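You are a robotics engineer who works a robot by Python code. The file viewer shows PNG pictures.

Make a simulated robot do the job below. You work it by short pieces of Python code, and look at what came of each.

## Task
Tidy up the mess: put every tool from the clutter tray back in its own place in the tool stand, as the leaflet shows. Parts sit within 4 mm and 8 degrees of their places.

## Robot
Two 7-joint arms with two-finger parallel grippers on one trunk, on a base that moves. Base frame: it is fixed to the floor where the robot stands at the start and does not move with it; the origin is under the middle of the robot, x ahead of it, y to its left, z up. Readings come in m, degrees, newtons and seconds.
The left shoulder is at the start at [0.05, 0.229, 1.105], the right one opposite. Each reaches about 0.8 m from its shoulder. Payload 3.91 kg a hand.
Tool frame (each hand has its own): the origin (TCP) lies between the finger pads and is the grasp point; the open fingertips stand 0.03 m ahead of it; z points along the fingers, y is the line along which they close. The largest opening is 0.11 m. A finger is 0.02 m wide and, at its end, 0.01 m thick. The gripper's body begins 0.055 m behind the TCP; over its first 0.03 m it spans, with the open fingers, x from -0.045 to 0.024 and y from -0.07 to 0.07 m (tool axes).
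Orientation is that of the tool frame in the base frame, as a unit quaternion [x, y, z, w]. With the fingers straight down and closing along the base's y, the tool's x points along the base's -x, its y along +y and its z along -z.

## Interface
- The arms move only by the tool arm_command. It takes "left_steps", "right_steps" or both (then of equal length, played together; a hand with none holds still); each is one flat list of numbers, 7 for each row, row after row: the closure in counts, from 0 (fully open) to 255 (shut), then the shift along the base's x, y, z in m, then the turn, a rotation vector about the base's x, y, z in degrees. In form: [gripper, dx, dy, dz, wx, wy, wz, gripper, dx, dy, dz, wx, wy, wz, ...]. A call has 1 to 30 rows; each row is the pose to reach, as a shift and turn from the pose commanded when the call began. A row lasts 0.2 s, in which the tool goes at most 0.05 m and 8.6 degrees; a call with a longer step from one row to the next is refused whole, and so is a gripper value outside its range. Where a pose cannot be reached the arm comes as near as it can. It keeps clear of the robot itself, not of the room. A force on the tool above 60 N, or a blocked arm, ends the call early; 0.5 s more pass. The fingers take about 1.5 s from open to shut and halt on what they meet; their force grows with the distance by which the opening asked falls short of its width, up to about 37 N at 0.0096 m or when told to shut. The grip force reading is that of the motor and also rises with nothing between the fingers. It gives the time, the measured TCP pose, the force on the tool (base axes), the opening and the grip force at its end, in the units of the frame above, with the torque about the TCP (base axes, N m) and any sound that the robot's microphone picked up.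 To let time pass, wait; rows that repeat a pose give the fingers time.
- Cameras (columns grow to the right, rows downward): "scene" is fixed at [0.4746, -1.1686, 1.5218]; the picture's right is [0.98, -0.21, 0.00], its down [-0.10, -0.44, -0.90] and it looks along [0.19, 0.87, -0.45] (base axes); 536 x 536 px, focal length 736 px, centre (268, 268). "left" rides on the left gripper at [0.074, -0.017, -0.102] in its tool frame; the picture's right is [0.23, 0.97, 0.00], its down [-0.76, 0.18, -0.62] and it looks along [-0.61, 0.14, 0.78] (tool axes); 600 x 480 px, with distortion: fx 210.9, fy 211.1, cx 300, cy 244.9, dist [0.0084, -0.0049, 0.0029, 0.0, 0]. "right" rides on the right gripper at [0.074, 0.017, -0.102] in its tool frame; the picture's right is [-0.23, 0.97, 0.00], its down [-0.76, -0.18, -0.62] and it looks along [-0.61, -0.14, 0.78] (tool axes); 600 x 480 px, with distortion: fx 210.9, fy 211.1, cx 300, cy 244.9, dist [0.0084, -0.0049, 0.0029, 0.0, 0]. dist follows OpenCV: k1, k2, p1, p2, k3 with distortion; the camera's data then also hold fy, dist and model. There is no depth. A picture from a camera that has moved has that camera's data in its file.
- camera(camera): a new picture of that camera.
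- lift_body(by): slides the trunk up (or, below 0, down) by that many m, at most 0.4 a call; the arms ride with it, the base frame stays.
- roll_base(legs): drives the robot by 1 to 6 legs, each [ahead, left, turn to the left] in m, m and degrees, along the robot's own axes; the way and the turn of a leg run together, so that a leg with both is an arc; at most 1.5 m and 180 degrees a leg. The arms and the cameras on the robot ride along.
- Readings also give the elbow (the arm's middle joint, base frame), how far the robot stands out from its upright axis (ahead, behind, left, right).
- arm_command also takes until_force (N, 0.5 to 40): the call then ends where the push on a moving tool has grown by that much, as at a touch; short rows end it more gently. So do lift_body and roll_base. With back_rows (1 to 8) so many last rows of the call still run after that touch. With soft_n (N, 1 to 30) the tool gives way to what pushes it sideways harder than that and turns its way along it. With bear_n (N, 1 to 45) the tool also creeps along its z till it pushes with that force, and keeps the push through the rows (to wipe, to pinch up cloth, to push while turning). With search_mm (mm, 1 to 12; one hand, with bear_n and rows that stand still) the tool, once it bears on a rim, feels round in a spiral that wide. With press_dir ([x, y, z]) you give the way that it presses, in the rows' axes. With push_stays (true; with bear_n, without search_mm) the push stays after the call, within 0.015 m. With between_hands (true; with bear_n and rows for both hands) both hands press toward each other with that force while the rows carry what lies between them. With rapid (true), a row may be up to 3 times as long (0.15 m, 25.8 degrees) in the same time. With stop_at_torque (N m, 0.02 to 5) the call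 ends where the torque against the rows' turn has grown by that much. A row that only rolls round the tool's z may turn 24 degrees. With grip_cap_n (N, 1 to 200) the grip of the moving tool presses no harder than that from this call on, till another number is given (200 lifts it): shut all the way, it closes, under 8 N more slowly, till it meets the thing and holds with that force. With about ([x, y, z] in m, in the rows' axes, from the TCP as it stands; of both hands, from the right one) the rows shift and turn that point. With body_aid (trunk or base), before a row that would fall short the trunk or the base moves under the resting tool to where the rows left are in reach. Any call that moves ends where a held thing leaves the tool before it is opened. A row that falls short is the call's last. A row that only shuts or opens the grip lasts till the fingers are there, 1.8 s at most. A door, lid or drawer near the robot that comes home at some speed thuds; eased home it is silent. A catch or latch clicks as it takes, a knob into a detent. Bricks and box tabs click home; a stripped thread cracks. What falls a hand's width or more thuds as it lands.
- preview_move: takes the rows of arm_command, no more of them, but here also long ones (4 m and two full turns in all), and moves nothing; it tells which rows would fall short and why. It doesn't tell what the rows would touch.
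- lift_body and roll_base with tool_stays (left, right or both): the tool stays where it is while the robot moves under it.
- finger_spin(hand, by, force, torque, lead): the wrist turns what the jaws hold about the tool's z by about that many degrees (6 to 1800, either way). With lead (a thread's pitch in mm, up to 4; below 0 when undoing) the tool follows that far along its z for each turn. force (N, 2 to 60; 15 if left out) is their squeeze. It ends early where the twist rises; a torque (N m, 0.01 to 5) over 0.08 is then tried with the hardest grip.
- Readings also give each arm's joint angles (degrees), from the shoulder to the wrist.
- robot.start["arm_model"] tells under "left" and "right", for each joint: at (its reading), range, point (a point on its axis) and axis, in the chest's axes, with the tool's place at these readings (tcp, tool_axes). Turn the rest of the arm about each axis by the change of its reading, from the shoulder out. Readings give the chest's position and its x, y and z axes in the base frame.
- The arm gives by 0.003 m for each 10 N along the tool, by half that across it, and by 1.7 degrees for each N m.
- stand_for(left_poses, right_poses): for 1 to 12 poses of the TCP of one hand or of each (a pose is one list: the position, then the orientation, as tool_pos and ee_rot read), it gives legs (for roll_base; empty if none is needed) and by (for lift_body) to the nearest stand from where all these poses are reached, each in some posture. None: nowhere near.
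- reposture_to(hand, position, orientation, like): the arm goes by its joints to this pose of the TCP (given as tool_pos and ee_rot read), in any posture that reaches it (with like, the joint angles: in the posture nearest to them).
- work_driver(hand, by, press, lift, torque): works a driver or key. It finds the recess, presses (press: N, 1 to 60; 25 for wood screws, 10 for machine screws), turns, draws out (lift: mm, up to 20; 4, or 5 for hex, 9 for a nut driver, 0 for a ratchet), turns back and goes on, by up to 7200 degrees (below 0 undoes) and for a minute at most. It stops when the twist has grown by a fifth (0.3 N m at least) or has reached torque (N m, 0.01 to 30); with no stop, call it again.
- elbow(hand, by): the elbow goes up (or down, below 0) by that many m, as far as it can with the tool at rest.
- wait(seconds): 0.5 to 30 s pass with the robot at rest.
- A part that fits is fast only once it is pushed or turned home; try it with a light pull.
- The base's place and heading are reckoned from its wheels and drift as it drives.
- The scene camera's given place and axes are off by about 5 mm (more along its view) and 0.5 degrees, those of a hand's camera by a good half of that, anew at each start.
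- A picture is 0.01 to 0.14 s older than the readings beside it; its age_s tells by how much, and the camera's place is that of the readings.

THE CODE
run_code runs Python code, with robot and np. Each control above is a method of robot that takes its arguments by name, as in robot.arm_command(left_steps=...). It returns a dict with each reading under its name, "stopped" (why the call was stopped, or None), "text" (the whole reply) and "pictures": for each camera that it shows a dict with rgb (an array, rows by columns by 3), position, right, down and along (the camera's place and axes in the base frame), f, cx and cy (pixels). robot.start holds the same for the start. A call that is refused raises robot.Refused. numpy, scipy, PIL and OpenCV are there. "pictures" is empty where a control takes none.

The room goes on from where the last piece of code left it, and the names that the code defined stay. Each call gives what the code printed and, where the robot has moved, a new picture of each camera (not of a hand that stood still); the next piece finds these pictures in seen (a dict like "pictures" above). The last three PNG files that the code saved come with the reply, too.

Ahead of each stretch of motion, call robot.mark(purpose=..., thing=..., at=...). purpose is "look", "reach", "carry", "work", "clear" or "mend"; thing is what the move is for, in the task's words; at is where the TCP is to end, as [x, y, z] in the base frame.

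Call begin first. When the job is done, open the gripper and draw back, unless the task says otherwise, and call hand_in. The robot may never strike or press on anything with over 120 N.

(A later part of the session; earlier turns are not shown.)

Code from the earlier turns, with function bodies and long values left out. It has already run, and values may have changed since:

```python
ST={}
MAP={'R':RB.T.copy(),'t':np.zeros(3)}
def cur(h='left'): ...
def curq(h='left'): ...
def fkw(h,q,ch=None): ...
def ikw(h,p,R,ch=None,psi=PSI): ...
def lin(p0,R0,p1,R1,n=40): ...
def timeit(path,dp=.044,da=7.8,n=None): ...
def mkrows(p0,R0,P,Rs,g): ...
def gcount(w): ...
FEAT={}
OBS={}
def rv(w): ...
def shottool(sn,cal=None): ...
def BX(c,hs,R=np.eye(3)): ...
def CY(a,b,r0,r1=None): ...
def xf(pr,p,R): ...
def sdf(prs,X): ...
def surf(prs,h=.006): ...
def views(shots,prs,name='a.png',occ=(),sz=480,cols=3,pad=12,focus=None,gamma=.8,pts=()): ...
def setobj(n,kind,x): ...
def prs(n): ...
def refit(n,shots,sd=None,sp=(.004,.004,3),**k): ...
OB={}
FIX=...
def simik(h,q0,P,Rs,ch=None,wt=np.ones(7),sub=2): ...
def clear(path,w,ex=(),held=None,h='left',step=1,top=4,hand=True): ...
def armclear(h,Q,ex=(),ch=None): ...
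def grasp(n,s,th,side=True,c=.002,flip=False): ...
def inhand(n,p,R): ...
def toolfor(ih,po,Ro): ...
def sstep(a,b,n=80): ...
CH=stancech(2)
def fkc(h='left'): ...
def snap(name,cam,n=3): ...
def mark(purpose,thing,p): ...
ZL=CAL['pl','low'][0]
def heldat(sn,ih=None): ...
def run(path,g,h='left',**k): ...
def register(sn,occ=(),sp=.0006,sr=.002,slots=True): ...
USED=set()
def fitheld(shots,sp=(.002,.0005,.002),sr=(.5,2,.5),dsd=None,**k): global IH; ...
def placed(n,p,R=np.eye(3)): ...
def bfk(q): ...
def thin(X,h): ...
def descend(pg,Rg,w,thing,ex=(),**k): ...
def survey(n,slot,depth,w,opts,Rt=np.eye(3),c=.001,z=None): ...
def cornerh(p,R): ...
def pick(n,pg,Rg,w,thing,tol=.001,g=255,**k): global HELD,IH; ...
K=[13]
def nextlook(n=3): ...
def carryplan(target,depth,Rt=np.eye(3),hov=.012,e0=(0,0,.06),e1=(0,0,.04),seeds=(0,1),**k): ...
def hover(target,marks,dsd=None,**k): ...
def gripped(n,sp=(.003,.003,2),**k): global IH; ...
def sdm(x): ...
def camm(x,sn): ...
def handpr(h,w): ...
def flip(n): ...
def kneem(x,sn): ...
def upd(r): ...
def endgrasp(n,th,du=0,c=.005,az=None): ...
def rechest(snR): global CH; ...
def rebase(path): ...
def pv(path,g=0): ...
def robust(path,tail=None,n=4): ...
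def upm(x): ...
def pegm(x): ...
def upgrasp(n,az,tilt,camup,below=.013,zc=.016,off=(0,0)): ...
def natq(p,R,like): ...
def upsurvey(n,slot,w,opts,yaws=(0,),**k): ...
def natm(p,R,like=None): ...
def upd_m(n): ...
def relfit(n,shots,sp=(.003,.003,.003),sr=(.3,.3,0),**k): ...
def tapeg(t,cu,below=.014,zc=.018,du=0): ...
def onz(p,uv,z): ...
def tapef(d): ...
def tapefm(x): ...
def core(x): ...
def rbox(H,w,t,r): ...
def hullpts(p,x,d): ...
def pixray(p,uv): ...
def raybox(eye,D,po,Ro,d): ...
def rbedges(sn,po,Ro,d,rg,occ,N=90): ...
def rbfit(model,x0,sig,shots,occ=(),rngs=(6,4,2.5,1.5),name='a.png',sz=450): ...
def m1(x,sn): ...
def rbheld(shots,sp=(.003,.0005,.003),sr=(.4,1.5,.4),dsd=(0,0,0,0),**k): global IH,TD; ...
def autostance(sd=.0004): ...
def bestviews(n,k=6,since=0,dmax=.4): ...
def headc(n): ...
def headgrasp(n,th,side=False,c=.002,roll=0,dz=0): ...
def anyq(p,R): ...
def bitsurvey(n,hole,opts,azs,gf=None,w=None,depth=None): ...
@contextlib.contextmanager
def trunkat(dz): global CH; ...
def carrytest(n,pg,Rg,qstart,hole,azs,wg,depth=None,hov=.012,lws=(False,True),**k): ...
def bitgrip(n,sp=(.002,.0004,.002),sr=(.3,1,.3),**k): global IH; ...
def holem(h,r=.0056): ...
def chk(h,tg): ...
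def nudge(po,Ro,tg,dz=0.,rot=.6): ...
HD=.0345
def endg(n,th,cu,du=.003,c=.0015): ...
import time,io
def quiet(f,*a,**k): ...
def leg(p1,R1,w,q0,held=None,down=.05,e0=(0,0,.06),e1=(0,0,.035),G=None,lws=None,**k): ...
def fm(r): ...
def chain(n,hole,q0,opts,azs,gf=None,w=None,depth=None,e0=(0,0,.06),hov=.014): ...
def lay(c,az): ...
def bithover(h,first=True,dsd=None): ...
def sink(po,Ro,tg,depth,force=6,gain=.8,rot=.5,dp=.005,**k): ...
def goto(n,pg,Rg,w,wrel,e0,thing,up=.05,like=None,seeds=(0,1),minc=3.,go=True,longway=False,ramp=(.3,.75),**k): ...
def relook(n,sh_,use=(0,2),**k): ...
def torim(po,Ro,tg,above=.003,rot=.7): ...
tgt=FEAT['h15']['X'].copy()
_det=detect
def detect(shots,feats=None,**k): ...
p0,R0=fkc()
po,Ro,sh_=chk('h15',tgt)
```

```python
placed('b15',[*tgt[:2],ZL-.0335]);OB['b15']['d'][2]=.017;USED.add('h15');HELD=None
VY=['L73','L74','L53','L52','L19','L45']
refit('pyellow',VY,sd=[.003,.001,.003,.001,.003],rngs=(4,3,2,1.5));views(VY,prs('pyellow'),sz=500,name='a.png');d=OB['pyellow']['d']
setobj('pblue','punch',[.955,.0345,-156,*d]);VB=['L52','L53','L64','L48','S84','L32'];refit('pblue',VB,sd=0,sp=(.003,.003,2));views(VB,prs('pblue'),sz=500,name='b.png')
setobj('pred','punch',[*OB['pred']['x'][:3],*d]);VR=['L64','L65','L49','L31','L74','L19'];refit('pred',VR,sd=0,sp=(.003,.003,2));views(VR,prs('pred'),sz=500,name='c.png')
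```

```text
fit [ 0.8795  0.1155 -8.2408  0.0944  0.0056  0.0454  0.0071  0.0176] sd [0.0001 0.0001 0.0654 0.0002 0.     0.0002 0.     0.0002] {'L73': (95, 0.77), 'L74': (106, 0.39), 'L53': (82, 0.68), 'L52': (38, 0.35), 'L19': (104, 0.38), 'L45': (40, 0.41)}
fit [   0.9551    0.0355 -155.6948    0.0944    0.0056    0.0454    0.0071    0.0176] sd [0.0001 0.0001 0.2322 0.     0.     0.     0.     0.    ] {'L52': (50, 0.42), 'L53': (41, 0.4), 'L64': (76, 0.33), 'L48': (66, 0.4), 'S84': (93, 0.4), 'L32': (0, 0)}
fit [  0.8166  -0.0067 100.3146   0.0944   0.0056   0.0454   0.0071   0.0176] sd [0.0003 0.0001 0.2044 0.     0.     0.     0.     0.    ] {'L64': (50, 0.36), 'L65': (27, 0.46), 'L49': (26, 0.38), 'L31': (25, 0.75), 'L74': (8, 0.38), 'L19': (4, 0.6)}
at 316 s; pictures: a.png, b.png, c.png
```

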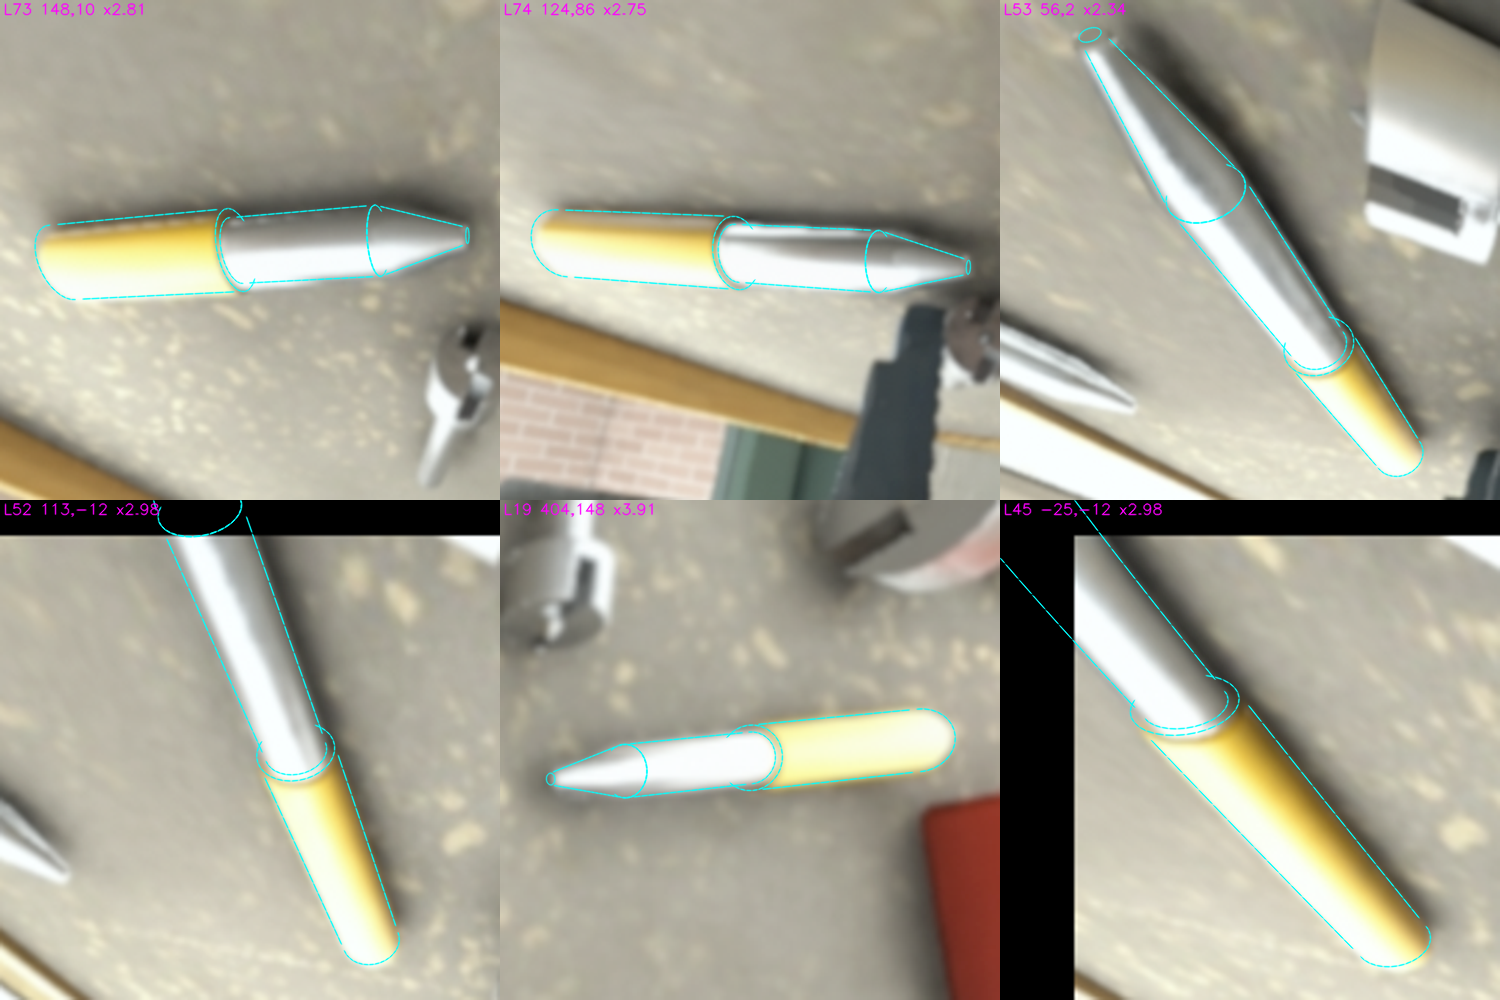

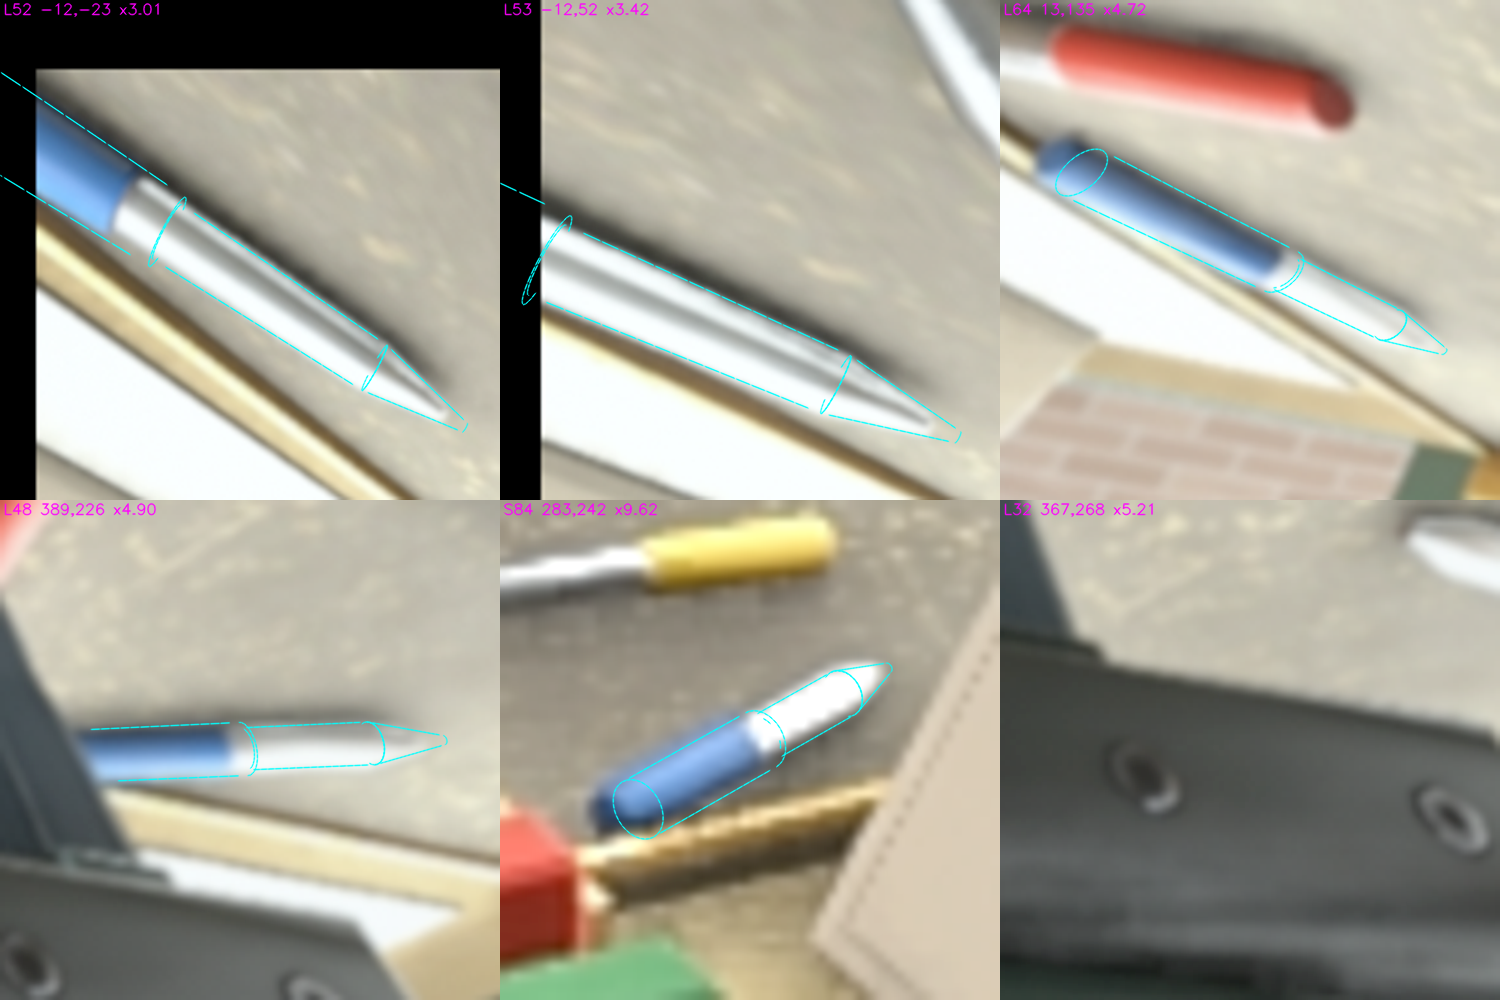

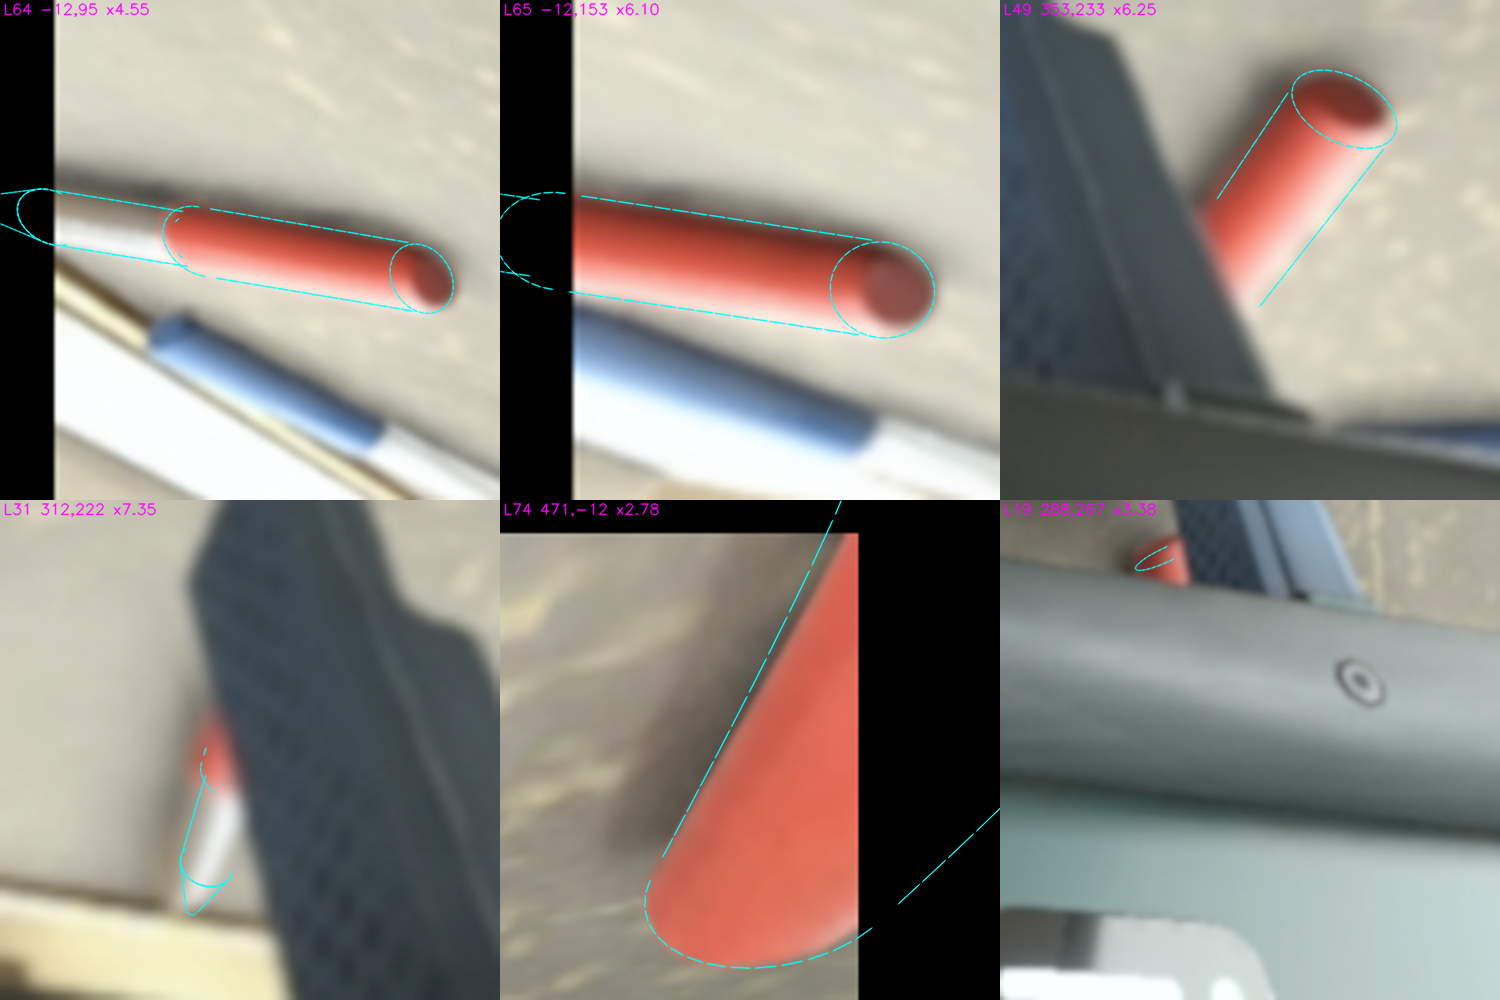

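```python
PD=[.095,.0058,.0455,.0064,.0185]
setobj('pyellow','punch',[*OB['pyellow']['x'][:3],*PD]);refit('pyellow',VY,sd=0,sp=(.001,.001,1),rngs=(2.5,2))
setobj('pblue','punch',[.950,.0332,-155.7,*PD]);refit('pblue',VB[:5],sd=0,sp=(.002,.002,1.5),rngs=(3,2,1.5));views(VB[:5],prs('pblue')+FIX['rim'][2:3],focus=prs('pblue'),sz=500,name='b.png')
setobj('pred','punch',[.8160,-.0065,99.5,*PD]);refit('pred',VR[:5],sd=0,sp=(.002,.002,1.5),rngs=(3,2,1.5))
print(CH[0])
def bothq(p,R):
    q,m,E=ikw('left',p,R);o=[]
    for sgn in (-1,1):
        k=(q[:,5]*sgn>0)&(E[:,2]>CH[0][2]-.08) if len(q) else []
        if len(q) and k.any(): i=m[k].argmax();o.append('m%d %s'%(m[k][i],q[k][i].round().astype(int)))
        else: o.append('-')
    return ' / '.join(o)
for z in (1.0,1.05):
  with trunkat(z-CH[0][2]):
    print('--- z',z)
    for n,opts in (('pyellow',[(0,.07),(4,.065),(8,.06),(12,.055)]),('pblue',[(15,.065),(25,.065),(35,.065),(45,.065)]),('pred',[(35,.075),(45,.075)])):
        for th,s in opts:
            for side in (False,True):
                p,R=grasp(n,s,th,side,c=.001);print(n,th,s,side,bothq(p,R),[a[:2] for a in clear((p,R),.022,ex=[n,'table'],top=2)])
```

```text
fit [ 0.8799  0.1157 -8.3056  0.095   0.0058  0.0455  0.0064  0.0185] sd [0.     0.0001 0.0681 0.     0.     0.     0.     0.    ] {'L73': (87, 0.63), 'L74': (107, 0.93), 'L53': (92, 0.88), 'L52': (49, 1.18), 'L19': (110, 0.58), 'L45': (39, 0.46)}
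fit [   0.9505    0.0341 -154.3763    0.095     0.0058    0.0455    0.0064    0.0185] sd [0.0001 0.0002 0.2555 0.     0.     0.     0.     0.    ] {'L52': (59, 0.76), 'L53': (35, 0.62), 'L64': (84, 0.57), 'L48': (73, 0.46), 'S84': (104, 0.74)}
fit [ 0.8143 -0.0078 98.4679  0.095   0.0058  0.0455  0.0064  0.0185] sd [0.0003 0.0001 0.196  0.     0.     0.     0.     0.    ] {'L64': (55, 0.56), 'L65': (29, 0.44), 'L49': (25, 0.48), 'L31': (29, 0.64), 'L74': (7, 0.19)}
[ 0.139  -0.0235  1.1797]
--- z 1.0
pyellow 0 0.07 False m21 [ 90  42  88  34 -88 -91 150] / m32 [104  44 113  34  57  81 -27] [(94.2, 'rim')]
pyellow 0 0.07 True m32 [ 104   44  113   34 -123  -81  -27] / m21 [ 90  42  88  34  92  91 150] [(94.2, 'rim')]
pyellow 4 0.065 False m21 [ 93  43  93  34 -98 -93 151] / m31 [106  45 116  34  51  84 -26] [(96.0, 'rim')]
pyellow 4 0.065 True m31 [ 106   45  116   34 -129  -84  -26] / m21 [ 93  43  93  34  82  93 151] [(96.0, 'rim')]
pyellow 8 0.06 False m16 [ 90  47  88  24 -91 -98 156] / m21 [104  50 124  24  42  90 -20] [(96.4, 'rim')]
pyellow 8 0.06 True m21 [ 104   50  124   24 -138  -90  -20] / m16 [ 90  47  88  24  89  98 156] [(96.4, 'rim')]
pyellow 12 0.055 False - / - [(96.8, 'rim')]
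pyellow 12 0.055 True - / - [(96.8, 'rim')]
pblue 15 0.065 False m38 [-27 108   8  78  96 -70  76] / m38 [ -27  108    8   78  -84   70 -104] [(0.1, 'rim'), (15.4, 'leaf')]
pblue 15 0.065 True m38 [ -27  108    8   78   96  -70 -104] / m38 [-27 108   8  78 -84  70  76] [(0.1, 'rim'), (14.9, 'leaf')]
pblue 25 0.065 False m41 [-23 105   7  87  79 -71  88] / m41 [ -23  105    7   87 -101   71  -92] [(0.1, 'rim'), (24.0, 'block')]
pblue 25 0.065 True m41 [-23 105   7  87  79 -71 -92] / m41 [ -23  105    7   87 -101   71   88] [(0.1, 'rim'), (24.3, 'leaf')]
pblue 35 0.065 False m41 [-23 104   5  94  66 -73  98] / m41 [ -23  104    5   94 -114   73  -82] [(0.1, 'rim'), (0.8, 'sd')]
pblue 35 0.065 True m41 [-23 104   5  94  66 -73 -82] / m41 [ -23  104    5   94 -114   73   98] [(-0.0, 'sd'), (0.1, 'rim')]
pblue 45 0.065 False m39 [-26 106   5 100  55 -75 109] / m38 [ -26  106    5  100 -125   75  -71] [(-19.3, 'block'), (-12.3, 'sd')]
pblue 45 0.065 True m39 [-26 106   5 100  55 -75 -71] / m38 [ -26  106    5  100 -125   75  109] [(-12.6, 'sd'), (0.1, 'rim')]
pred 35 0.075 False m30 [ 79 116 -89  94 125 -60 -60] / m35 [130  33 111  94  76  77  37] [(60.6, 'rim'), (65.3, 'pblue')]
pred 35 0.075 True m35 [ 130   33  111   94 -104  -77   37] / m30 [ 79 116 -89  94 -55  60 -60] [(60.6, 'rim'), (65.3, 'pblue')]
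pred 45 0.075 False m28 [ 85 119 -97  92 135 -56 -71] / m34 [136  41 112  92  75  79  33] [(58.9, 'pyellow'), (63.1, 'rim')]
pred 45 0.075 True m34 [ 136   41  112   92 -105  -79   33] / m28 [ 67 118 -90  92 -31  51 -80] [(59.3, 'pyellow'), (63.1, 'rim')]
--- z 1.05
pyellow 0 0.07 False m20 [ 86  43  96  33 -91 -86 151] / m31 [ 96  45 116  33  62  78 -27] [(94.2, 'rim')]
pyellow 0 0.07 True m31 [  96   45  116   33 -118  -78  -27] / m20 [ 86  43  96  33  89  86 151] [(94.2, 'rim')]
pyellow 4 0.065 False m20 [ 84  43  93  33 -89 -90 151] / m30 [ 96  45 116  33  60  81 -27] [(96.0, 'rim')]
pyellow 4 0.065 True m30 [  96   45  116   33 -120  -81  -27] / m20 [ 84  43  93  33  91  90 151] [(96.0, 'rim')]
pyellow 8 0.06 False m14 [ 84  48  94  22 -90 -94 157] / m19 [ 94  51 125  22  50  87 -20] [(96.4, 'rim')]
pyellow 8 0.06 True m19 [  94   51  125   22 -130  -87  -20] / m14 [ 84  48  94  22  90  94 157] [(96.4, 'rim')]
pyellow 12 0.055 False - / - [(96.8, 'rim')]
pyellow 12 0.055 True - / - [(96.8, 'rim')]
pblue 15 0.065 False m36 [ 85  84 -93  77  77 -78  77] / m36 [  85   84  -93   77 -103   78 -103] [(0.1, 'rim'), (15.4, 'leaf')]
pblue 15 0.065 True m36 [  85   84  -93   77   77  -78 -103] / m36 [  85   84  -93   77 -103   78   77] [(0.1, 'rim'), (14.9, 'leaf')]
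pblue 25 0.065 False m36 [ 75  85 -84  86  64 -78  86] / m36 [  75   85  -84   86 -116   78  -94] [(0.1, 'rim'), (24.0, 'block')]
pblue 25 0.065 True m36 [ 75  85 -84  86  64 -78 -94] / m36 [  75   85  -84   86 -116   78   86] [(0.1, 'rim'), (24.3, 'leaf')]
pblue 35 0.065 False m37 [  93   85 -107   93   54  -78   97] / m37 [  93   85 -107   93 -126   78  -83] [(0.1, 'rim'), (0.8, 'sd')]
pblue 35 0.065 True m37 [  93   85 -107   93   54  -78  -83] / m37 [  93   85 -107   93 -126   78   97] [(-0.0, 'sd'), (0.1, 'rim')]
pblue 45 0.065 False m33 [ 72  85 -88  98  41 -82 104] / m27 [ -39  118   -1   98 -122   61  -57] [(-19.3, 'block'), (-12.3, 'sd')]
pblue 45 0.065 True m33 [ 72  85 -88  98  41 -82 -76] / m27 [ -39  118   -1   98 -122   61  123] [(-12.6, 'sd'), (0.1, 'rim')]
pred 35 0.075 False m33 [ 76 114 -97  92 129 -51 -66] / m33 [ 62 114 -89  92 -42  47 108] [(60.6, 'rim'), (65.3, 'pblue')]
pred 35 0.075 True m33 [ 76 114 -97  92 129 -51 114] / m33 [ 62 114 -89  92 -42  47 -72] [(60.6, 'rim'), (65.3, 'pblue')]
pred 45 0.075 False m29 [  95  118 -110   90  133  -53  -75] / m32 [ 50 114 -90  90 -12  44  82] [(58.9, 'pyellow'), (63.1, 'rim')]
pred 45 0.075 True m29 [119  42 117  90 -93 -85  28] / m32 [ 50 114 -90  90 -12  44 -98] [(59.3, 'pyellow'), (63.1, 'rim')]
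at 316 s; pictures: b.png
```

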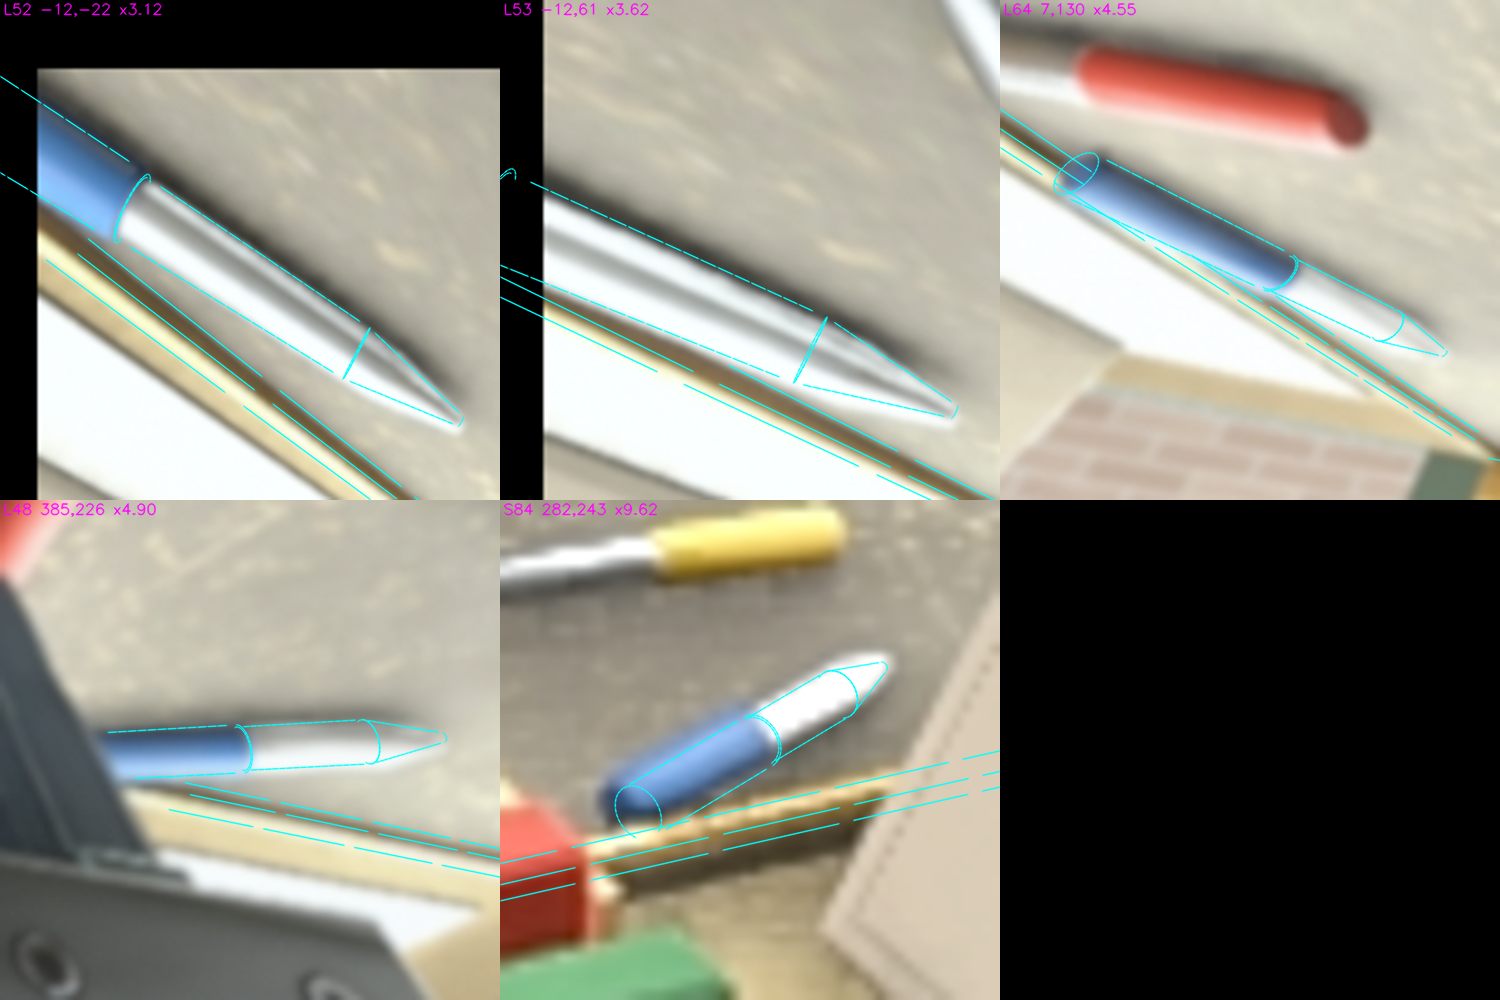

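```python
setobj('pblue','punch',[.950,.0338,-156.3,*PD])
pr_,Rr_,Er_,Wr_=fkw('right',curq('right'));print('right tcp',pr_.round(3),'wrist',Wr_.round(3),'elbow',Er_.round(3),Rr_[:,2].round(2))
RH=xf(handpr('right',.11),pr_,Rr_)+[CY(Wr_,Er_,.045,.06)]
def rhclear(p,R,q):
    X=p+surf(handpr('left',.02),.012)@R.T;d1=sdf(RH,X).min()
    _,_,E,Wr=fkw('left',q);t=np.linspace(0,1,9)[:,None];d2=(sdf(RH,E*(1-t)+Wr*t)-np.linspace(.062,.042,9)).min();return round(min(d1,d2)*1e3)
def placesurvey(n,hole,opts,azs,depth=HD):
    for th,s,side in opts:
        p,R=grasp(n,s,th,side,c=.001);ih=inhand(n,p,R)
        for az in azs:
            pp,Rp=toolfor(ih,FEAT[hole]['X']-[0,0,depth],Rz(np.array(az+90.)));q,m,E=ikw('left',pp,Rp);o=''
            for sgn in (-1,1):
                k=(q[:,5]*sgn>0)&(E[:,2]>CH[0][2]-.1)&(q[:,2]<5) if len(q) else []
                if len(q) and k.any(): i=m[k].argmax();qq=q[k][i];o+=' | m%d %s rh%d arm%d'%(m[k][i],qq.round().astype(int),rhclear(pp,Rp,qq),armclear('left',qq,ex=[n])[0][0])
            print(n,th,s,side,'az',az,[a[:2] for a in clear((pp,Rp),.022,ex=[n],top=2)],o)
sv={n:dict(OB[n]) for n in ('pblue','pyellow','pred')}
with trunkat(1.05-CH[0][2]):
    placesurvey('pblue','pb',[(25,.063,False),(25,.063,True)],(-110,-90,-70,-50,-30))
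    placed('pblue',FEAT['pb']['X']-[0,0,HD]);OB['pyellow']=sv['pyellow']
    placesurvey('pyellow','py',[(3,.07,False),(3,.07,True)],(-60,-45,-30,-15,0))
for n in sv: OB[n]=sv[n]
```

```text
right tcp [ 0.394 -0.478  0.969] wrist [ 0.237 -0.434  1.066] elbow [-0.058 -0.489  1.086] [ 0.83 -0.23 -0.51]
pblue 25 0.063 False az -110 [(-0.6, 'b35'), (0.4, 'tape')]  | m37 [ 77  26 -89  65 123 -22 134] rh101 arm-24 | m49 [ 77  26 -89  65 -57  22 -46] rh101 arm-24
pblue 25 0.063 False az -90 [(-8.7, 'b35'), (5.8, 'b30')]  | m47 [  83   27 -100   79   31  -21 -119] rh67 arm-15 | m22 [  71   27  -82   79 -142   27   40] rh67 arm-27
pblue 25 0.063 False az -70 [(-0.6, 'b35'), (10.2, 'stand')]  | m43 [  75   21  -89   82   15  -49 -104] rh7 arm-7 | m3 [ 102   11 -131   82 -161   40  115] rh7 arm39
pblue 25 0.063 False az -50 [(10.2, 'stand'), (13.4, 'b35')]  | m32 [ 76  10 -91  75  12 -70 -92] rh-47 arm34 | m18 [ 100    1 -129   75 -145   59  115] rh-47 arm83
pblue 25 0.063 False az -30 [(10.2, 'stand'), (30.4, 'tape')]  | m18 [ 77  -5 -91  56  14 -84 -84] rh-47 arm50 | m15 [  88   -7 -112   56 -147   80  106] rh-48 arm93
pblue 25 0.063 True az -110 [(-11.4, 'roll'), (-10.7, 'stand')]  | m48 [ 73  26 -80  65 111 -26 -41] rh101 arm-27 | m45 [ 82  26 -98  65 -43  18 126] rh101 arm-16
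pblue 25 0.063 True az -90 [(-10.7, 'stand'), (-8.7, 'b35')]  | m49 [ 77  27 -91  79  35 -24  50] rh67 arm-26 | m22 [  71   27  -82   79 -142   27 -140] rh67 arm-27
pblue 25 0.063 True az -70 [(-2.4, 'b35'), (10.2, 'stand')]  | m43 [ 75  21 -89  82  15 -49  76] rh7 arm-7 | m3 [ 102   11 -131   82 -161   40  -65] rh7 arm39
pblue 25 0.063 True az -50 [(10.2, 'stand'), (13.4, 'b35')]  | m32 [ 76  10 -91  75  12 -70  88] rh-47 arm34 | m18 [ 100    1 -129   75 -145   59  -65] rh-47 arm83
pblue 25 0.063 True az -30 [(10.2, 'stand'), (30.4, 'tape')]  | m18 [ 77  -5 -91  56  14 -84  96] rh-47 arm50 | m15 [  88   -7 -112   56 -147   80  -74] rh-48 arm93
pyellow 3 0.07 False az -60 [(-14.9, 'stand'), (-6.8, 'b35')]  | m43 [  73   21 -102   89  -21  -68  -72] rh45 arm-10 | m4 [  73   21 -102   89  159   68  108] rh45 arm-10
pyellow 3 0.07 False az -45 [(-4.3, 'b35'), (5.3, 'stand')]  | m31 [  74   11 -103   81  -13  -84  -72] rh11 arm4 | m4 [  99   -6 -142   81 -160   82  139] rh11 arm61
pyellow 3 0.07 False az -30 [(7.9, 'stand'), (15.7, 'pblue')]  | m19 [  82   -3 -117   67    8  -95  -62] rh5 arm52 | m11 [  92  -11 -136   67 -151   91  130] rh1 arm87
pyellow 3 0.07 False az -15 [(14.0, 'pblue'), (15.4, 'stand')]  | m10 [  71  -13 -100   45   -3 -100  -72] rh8 arm55 | m6 [  81  -17 -123   45 -156   98  118] rh-6 arm90
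pyellow 3 0.07 False az 0 [(14.8, 'pblue'), (15.4, 'stand')] 
pyellow 3 0.07 True az -60 [(-11.9, 'table'), (-8.7, 'b35')]  | m43 [  73   21 -102   89  -21  -68  108] rh46 arm-10 | m4 [  73   21 -102   89  159   68  -72] rh46 arm-10
pyellow 3 0.07 True az -45 [(-4.3, 'b35'), (5.8, 'stand')]  | m31 [  74   11 -103   81  -13  -84  108] rh28 arm4 | m4 [  99   -6 -142   81 -160   82  -41] rh27 arm61
pyellow 3 0.07 True az -30 [(6.0, 'stand'), (15.7, 'pblue')]  | m19 [  82   -3 -117   67    8  -95  118] rh12 arm52 | m11 [  92  -11 -136   67 -151   91  -50] rh1 arm87
pyellow 3 0.07 True az -15 [(14.0, 'pblue'), (15.4, 'stand')]  | m10 [  71  -13 -100   45   -3 -100  108] rh8 arm55 | m6 [  81  -17 -123   45 -156   98  -62] rh-6 arm90
pyellow 3 0.07 True az 0 [(14.8, 'pblue'), (15.4, 'stand')]
at 316 s; pictures: none, as the robot has not moved
```

```python
RHP=None
def fkc(h='left'): return RHP if (h=='right' and RHP is not None) else fkw(h,curq(h))[:2]
pr1=np.array([.275,-.60,.965]);Rr1=Rz(np.array(22.))@Rr_
Pq,Rq=lin(pr_,Rr_,pr1,Rr1,12);Qr=simik('right',curq('right'),Pq,Rq);Qr=Qr[0] if isinstance(Qr,tuple) else Qr;print(Qr[-1].round())
print(robot.preview_move(right_steps=mkrows(pr_,Rr_,Pq[1:],Rq[1:],np.zeros(11)))['text'])
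_,_,E1,W1=fkw('right',Qr[-1]);RH=xf(handpr('right',.11),pr1,Rr1)+[CY(W1,E1,.045,.06)]
RHP=(pr1,Rr1);t0=time.time()
def pg_(s): return lambda n,th,side: grasp(n,s,th,side,c=.001)
OB['pblue']['d']=np.array(PD)
_hd=OB['pblue']['d'][3]
ob=chain('pblue','pb',curq(),[(25,False),(25,True)],(-50,),gf=pg_(.06),w=.022,e0=(.003,.008,.065))
with trunkat(-.12): ob2=chain('pblue','pb',np.array([70,88,-85,135,74,-45,-5.]),[(25,False),(25,True)],(-50,),gf=pg_(.06),w=.022,e0=(.003,.008,.065))
RHP=None;print(time.time()-t0)
```

```text
[ 73.  61. -87.  90. -45.  35. -87.]
every row is in reach
pblue 25 False pick c27 r22 m16(j4) [ 66  77 -96  75  63 -57  92] [(3.1, 'rim')]
     az -50 c43 r36 m13(j6) LW [  78   -2 -125   58   18  -57  -63] [(7.2, 'stand')]
pblue 25 True pick c21 r16 m15(j4) [ 65  77 -95  75  63 -57 -88] [(3.1, 'rim')]
     az -50 c30 r22 m26(j2) [ 57   3 -83  58  -9 -58  91] [(7.2, 'stand')]
pblue 25 False pick c30 r22 m8(j4) [ 74  86 -85  85  64 -75  84] [(3.1, 'rim')]
     az -50 c43 r38 m15(j6) LW [  91    6 -116   74   26  -64  -74] [(7.2, 'stand')]
pblue 25 True pick c25 r17 m9(j4) [ 73  86 -84  85  64 -75 -96] [(3.1, 'rim')]
     az -50 c32 r23 m17(j6) [ 71   9 -86  74   7 -70  85] [(7.2, 'stand')]
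47.612826108932495
at 316 s; pictures: scene
```

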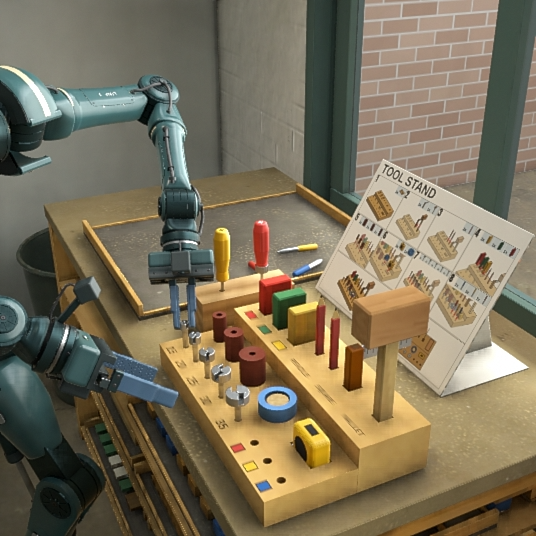

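```python
pr1=pr_+[-.11,-.10,0];Rr1=Rr_
Pq,Rq=lin(pr_,Rr_,pr1,Rr1,12);Qr=simik('right',curq('right'),Pq,Rq);Qr=Qr[0] if isinstance(Qr,tuple) else Qr;print(curq('right').round(),Qr[-1].round())
_,_,E1,W1=fkw('right',Qr[-1]);RH=xf(handpr('right',.11),pr1,Rr1)+[CY(W1,E1,.045,.06)]
placesurvey('pblue','pb',[(25,.06,True)],(-55,-50,-45))
with trunkat(-.12): placesurvey('pyellow','py',[(3,.07,True)],(-35,-30))
pg,Rg=grasp('pblue',.06,25,True,c=.001)
path,_=goto('pblue',pg,Rg,.021,.026,[.0,.008,.065],'15 mm Forstner bit',up=.045,go=False)
print(clear((pg,Rg),.021,ex=['pblue'],top=6),clear((pg+[0,0,.045],Rg),.021,ex=['pblue'],top=4))
```

```text
[  66.   43.  -84.  113. -151.   40.   29.] [  79.   64.  -98.  109. -122.   17.    2.]
pblue 25 0.06 True az -55 [(3.5, 'b35'), (7.2, 'stand')]  | m27 [  73    4 -114   61    8  -54  110] rh103 arm70 | m5 [  85   -4 -139   61 -159   51  -53] rh103 arm70
pblue 25 0.06 True az -50 [(7.2, 'stand'), (13.4, 'b35')]  | m23 [  73    1 -115   58   11  -58  111] rh86 arm81 | m8 [  82   -6 -135   58 -156   55  -56] rh86 arm81
pblue 25 0.06 True az -45 [(7.2, 'stand'), (22.6, 'b35')]  | m20 [  73   -3 -115   53   14  -62  111] rh69 arm91 | m11 [  81   -9 -136   53 -150   58  -57] rh69 arm92
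pyellow 3 0.07 True az -35 [(5.8, 'stand'), (12.8, 'b35')]  | m23 [  73    3 -104   71   -9  -91  109] rh92 arm21 | m8 [  92   -8 -136   71 -156   88  -48] rh92 arm79
pyellow 3 0.07 True az -30 [(6.0, 'stand'), (21.3, 'b35')]  | m20 [  73    0 -104   66   -6  -94  110] rh77 arm28 | m10 [  91  -11 -136   66 -152   90  -49] rh77 arm87
cost 20.5 rows 15 endq [ 65.  77. -96.  75.  63. -57. -88.] margin [82. 55. 49. 14. 58. 26. 81.] mid clear 40 arm 30 ikerr 1.1 zmax 1.06
cost 20.3 rows 16 endq [ 67.  77. -98.  75.  64. -57. -88.] margin [80. 58. 49. 15. 67. 29. 81.] mid clear 36 arm 30 ikerr 1.0 zmax 1.05
[(5.4, 'b15', 0, (-3, 13, 23)), (21.4, 'dsm', 0, (10, 28, 3)), (25.7, 'sd', 3, (24, 60, -109))] [(36.2, 'sd', 36, (-10, -23, 30)), (38.6, 'pblue', 88, (-10, -13, 30))] every row is in reach
[[0.547, -0.196, 0.885], [0.568, -0.188, 0.945], [0.617, -0.178, 0.98], [0.674, -0.165, 1.012], [0.727, -0.146, 1.041], [0.772, -0.118, 1.05], [0.804, -0.084, 1.027], [0.831, -0.047, 0.985], [0.858, -0.017, 0.941], [0.882, 0.002, 0.902]]
NOT RUN
[(1.0, 'table', 0, (-10, -20, 30)), (3.5, 'rim', 0, (-10, 20, 23)), (23.7, 'leaf', 0, (24, 60, -55)), (44.0, 'block', 0, (-45, 24, -68)), (45.5, 'sd', 0, (-46, 14, -212))] [(41.2, 'rim', 0, (-10, 20, 30)), (45.3, 'leaf', 0, (-4, 26, 3)), (63.5, 'sd', 0, (-46, 14, -173))]
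at 316 s; pictures: scene
```

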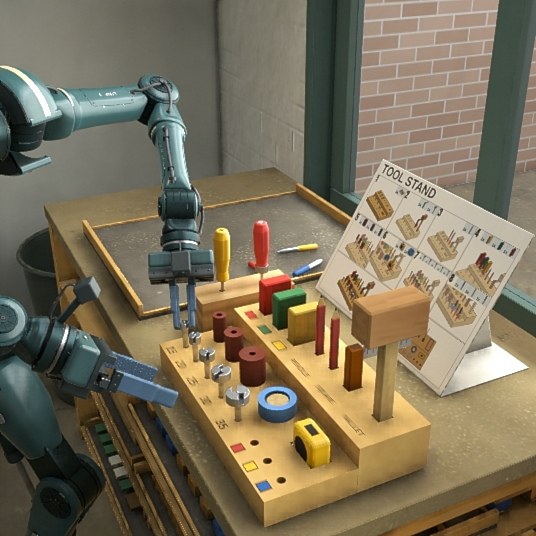

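```python
n=len(timeit(path)[0])+1
f=np.concatenate([[0],sstep(0,.9,n+1)[1:]]);rs=np.concatenate([[0,*(MAP['R'].T@(pr1-pr_)*a),0,0,0] for a in f]).tolist()
chk_=np.array(mkrows(pr_,Rr_,pr1[None],Rr_[None],np.zeros(1)));print(chk_.round(3),np.round(rs[-7:],3))
assert np.allclose(chk_[1:4],rs[-6:-3],atol=1e-3)
tx=robot.preview_move(right_steps=rs)['text'];print(tx);assert tx.startswith('every')
mark('clear','15 mm Forstner bit',path[0][-1])
r=run(path,(gcount(.026),gcount(.021),.3,.75),gstart=gcount(.026),n=n,right_steps=rs)
print('right',fkc('right')[0],curq('right').round())
sh_=nextlook();print('read-fk',((cur()[0]-fkc()[0])*1e3).round(1));register(sh_[1],sp=.0015,sr=.004)
relook('pblue',sh_,use=(0,),rngs=(4,3,2,1.5))
views([sh_[0],sh_[2]],FIX['rim'][2:3]+FIX['leaf'],sz=700,cols=2,focus=[BX([.92,-.01,.82],[.09,.07,.05])],name='b.png')
```

```text
[ 0.    -0.083 -0.123  0.     0.     0.     0.   ] [ 0.    -0.083 -0.123  0.     0.     0.     0.   ]
every row is in reach
t 320.1  | p [0.8901 0.0082 0.8636] F [ 0.6  0.4 -0.2] T [ 0.01 -0.03  0.04] open 0.0215 gf 0.0 q [ 69.  81. -93.  80.  63. -64. -90.] elb [0.64 0.19 1.16]
  err mm [-0.7 -1.  -2.9] deg [0.36 0.03 0.32] cmd-fk [0.7 1.  2.9] trunk 0.103
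right [ 0.2841 -0.5777  0.9664] [  77.   64.  -96.  109. -122.   17.    1.]
read-fk [-1.   1.   1.6]
  R85 5 marks, rms 0.13 corr [-0.2 -0.2  0.6 -0.9 -1.6  0.8]
fit [   0.9504    0.0334 -157.2854    0.095     0.0058    0.0455    0.0064    0.0185] sd [0.0001 0.0002 0.1825 0.     0.     0.     0.     0.    ] {'L85': (66, 0.34)}
[ 0.4 -0.4 -1. ]
at 320 s; pictures: scene, right, left, a.png, b.png
```

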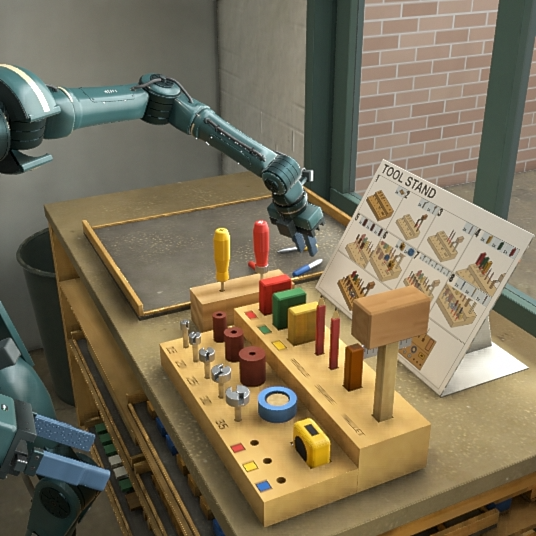

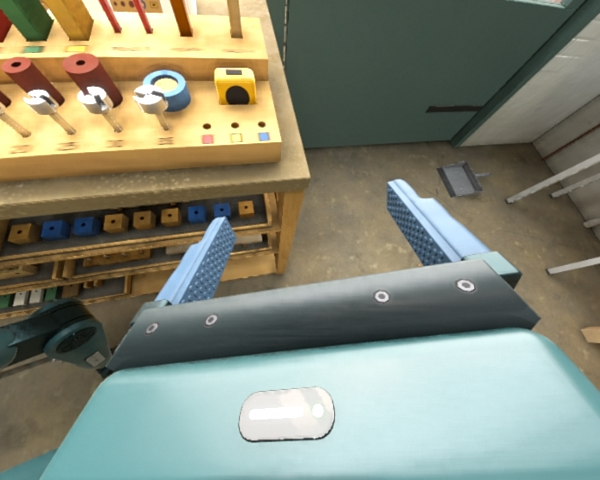

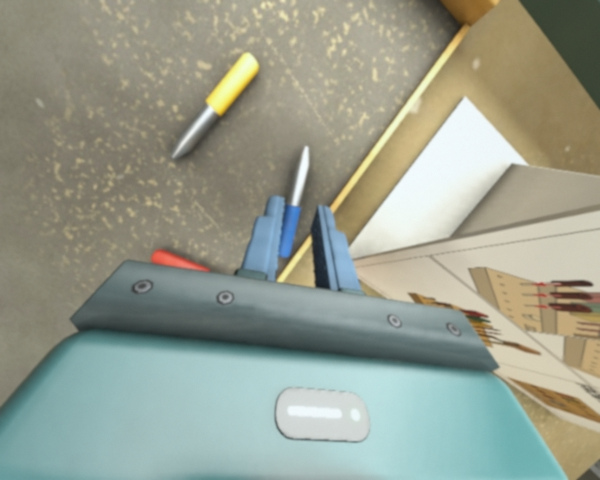

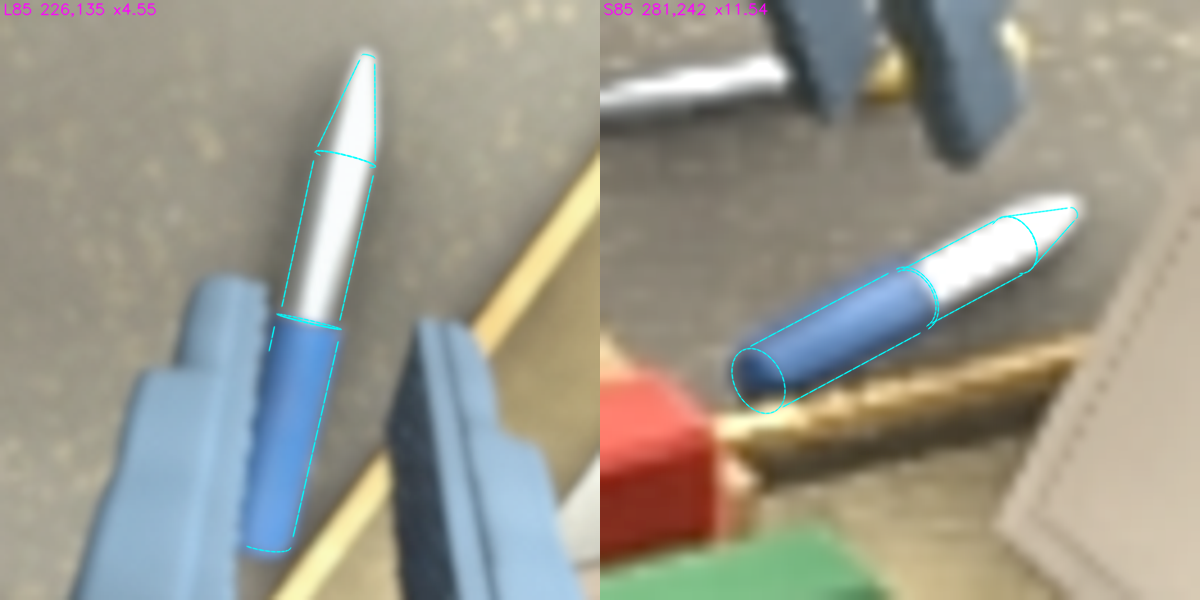

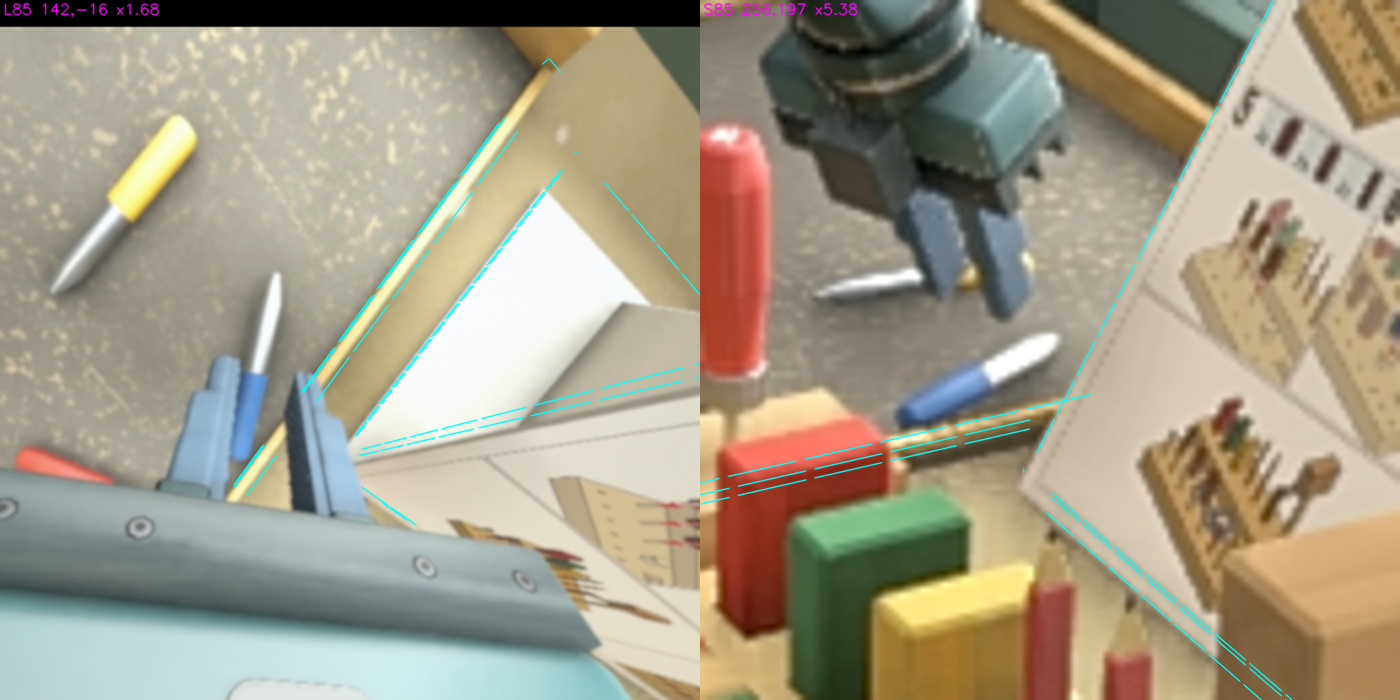

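```python
def thincheck(n,s):
    K[0]+=1;sn='L%d'%K[0];snap(sn,'left',4);snap('S%d'%K[0],'scene',4)
    x=relfit(n,[sn],sp=(.002,.002,.0015),sr=(.2,.2,1));print('apparent shift',((x[:3]-OB[n]['p'])*1e3).round(1))
    tp,tR=shottool(sn);Rb_=rv(np.radians(x[3:6]))@OB[n]['R'];print('axis at s in tool',(tR.T@(x[:3]+Rb_[:,2]*s-tp)*1e3).round(1),'dir',(tR.T@Rb_[:,2]).round(3))
    views([sn,'S%d'%K[0]],upd_m(n)(x)+xf(handpr('left',ST['left_opening'])[:4],tp,tR),sz=700,cols=2,focus=prs(n),pad=20);return x,Rb_
pg,Rg=grasp('pblue',.06,25,True,c=.003)
r=descend(pg,Rg,.021,'blue punch',ex=['table'],quiet=True);print(r['stopped'],'corner %.1f'%(cornerh(*fkc())*1e3),(MAP['R']@ST['left_force']).round(1),'read-fk',((cur()[0]-fkc()[0])*1e3).round(1))
x,Rb_=thincheck('pblue',.056)
```

```text
[(4.1, 'pblue', 72, (-10, -10, 30)), (4.3, 'rim', 76, (-10, 20, 30)), (26.3, 'leaf', 76, (24, 60, -55)), (45.1, 'block', 76, (-45, 24, -68))]

  err mm [-0.4  1.2 -0.1] deg [-0.06  0.38 -0.07] cmd-fk [ 0.7 -0.7  1.5] trunk 0.103
None corner 2.9 [0.5 0.1 0.4] read-fk [0.7 0.6 2.6]
fit [ 0.9499  0.0332  0.7948 -0.0331  0.079   0.0274] sd [0.0001 0.0001 0.0005 0.1987 0.1922 0.1382] {'L86': (70, 0.38)}
apparent shift [-0.5 -0.2  0.9]
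axis at s in tool [-4.9  1.3 27.4] dir [-0.908  0.002 -0.418]
at 321 s; pictures: scene, left, a.png
```

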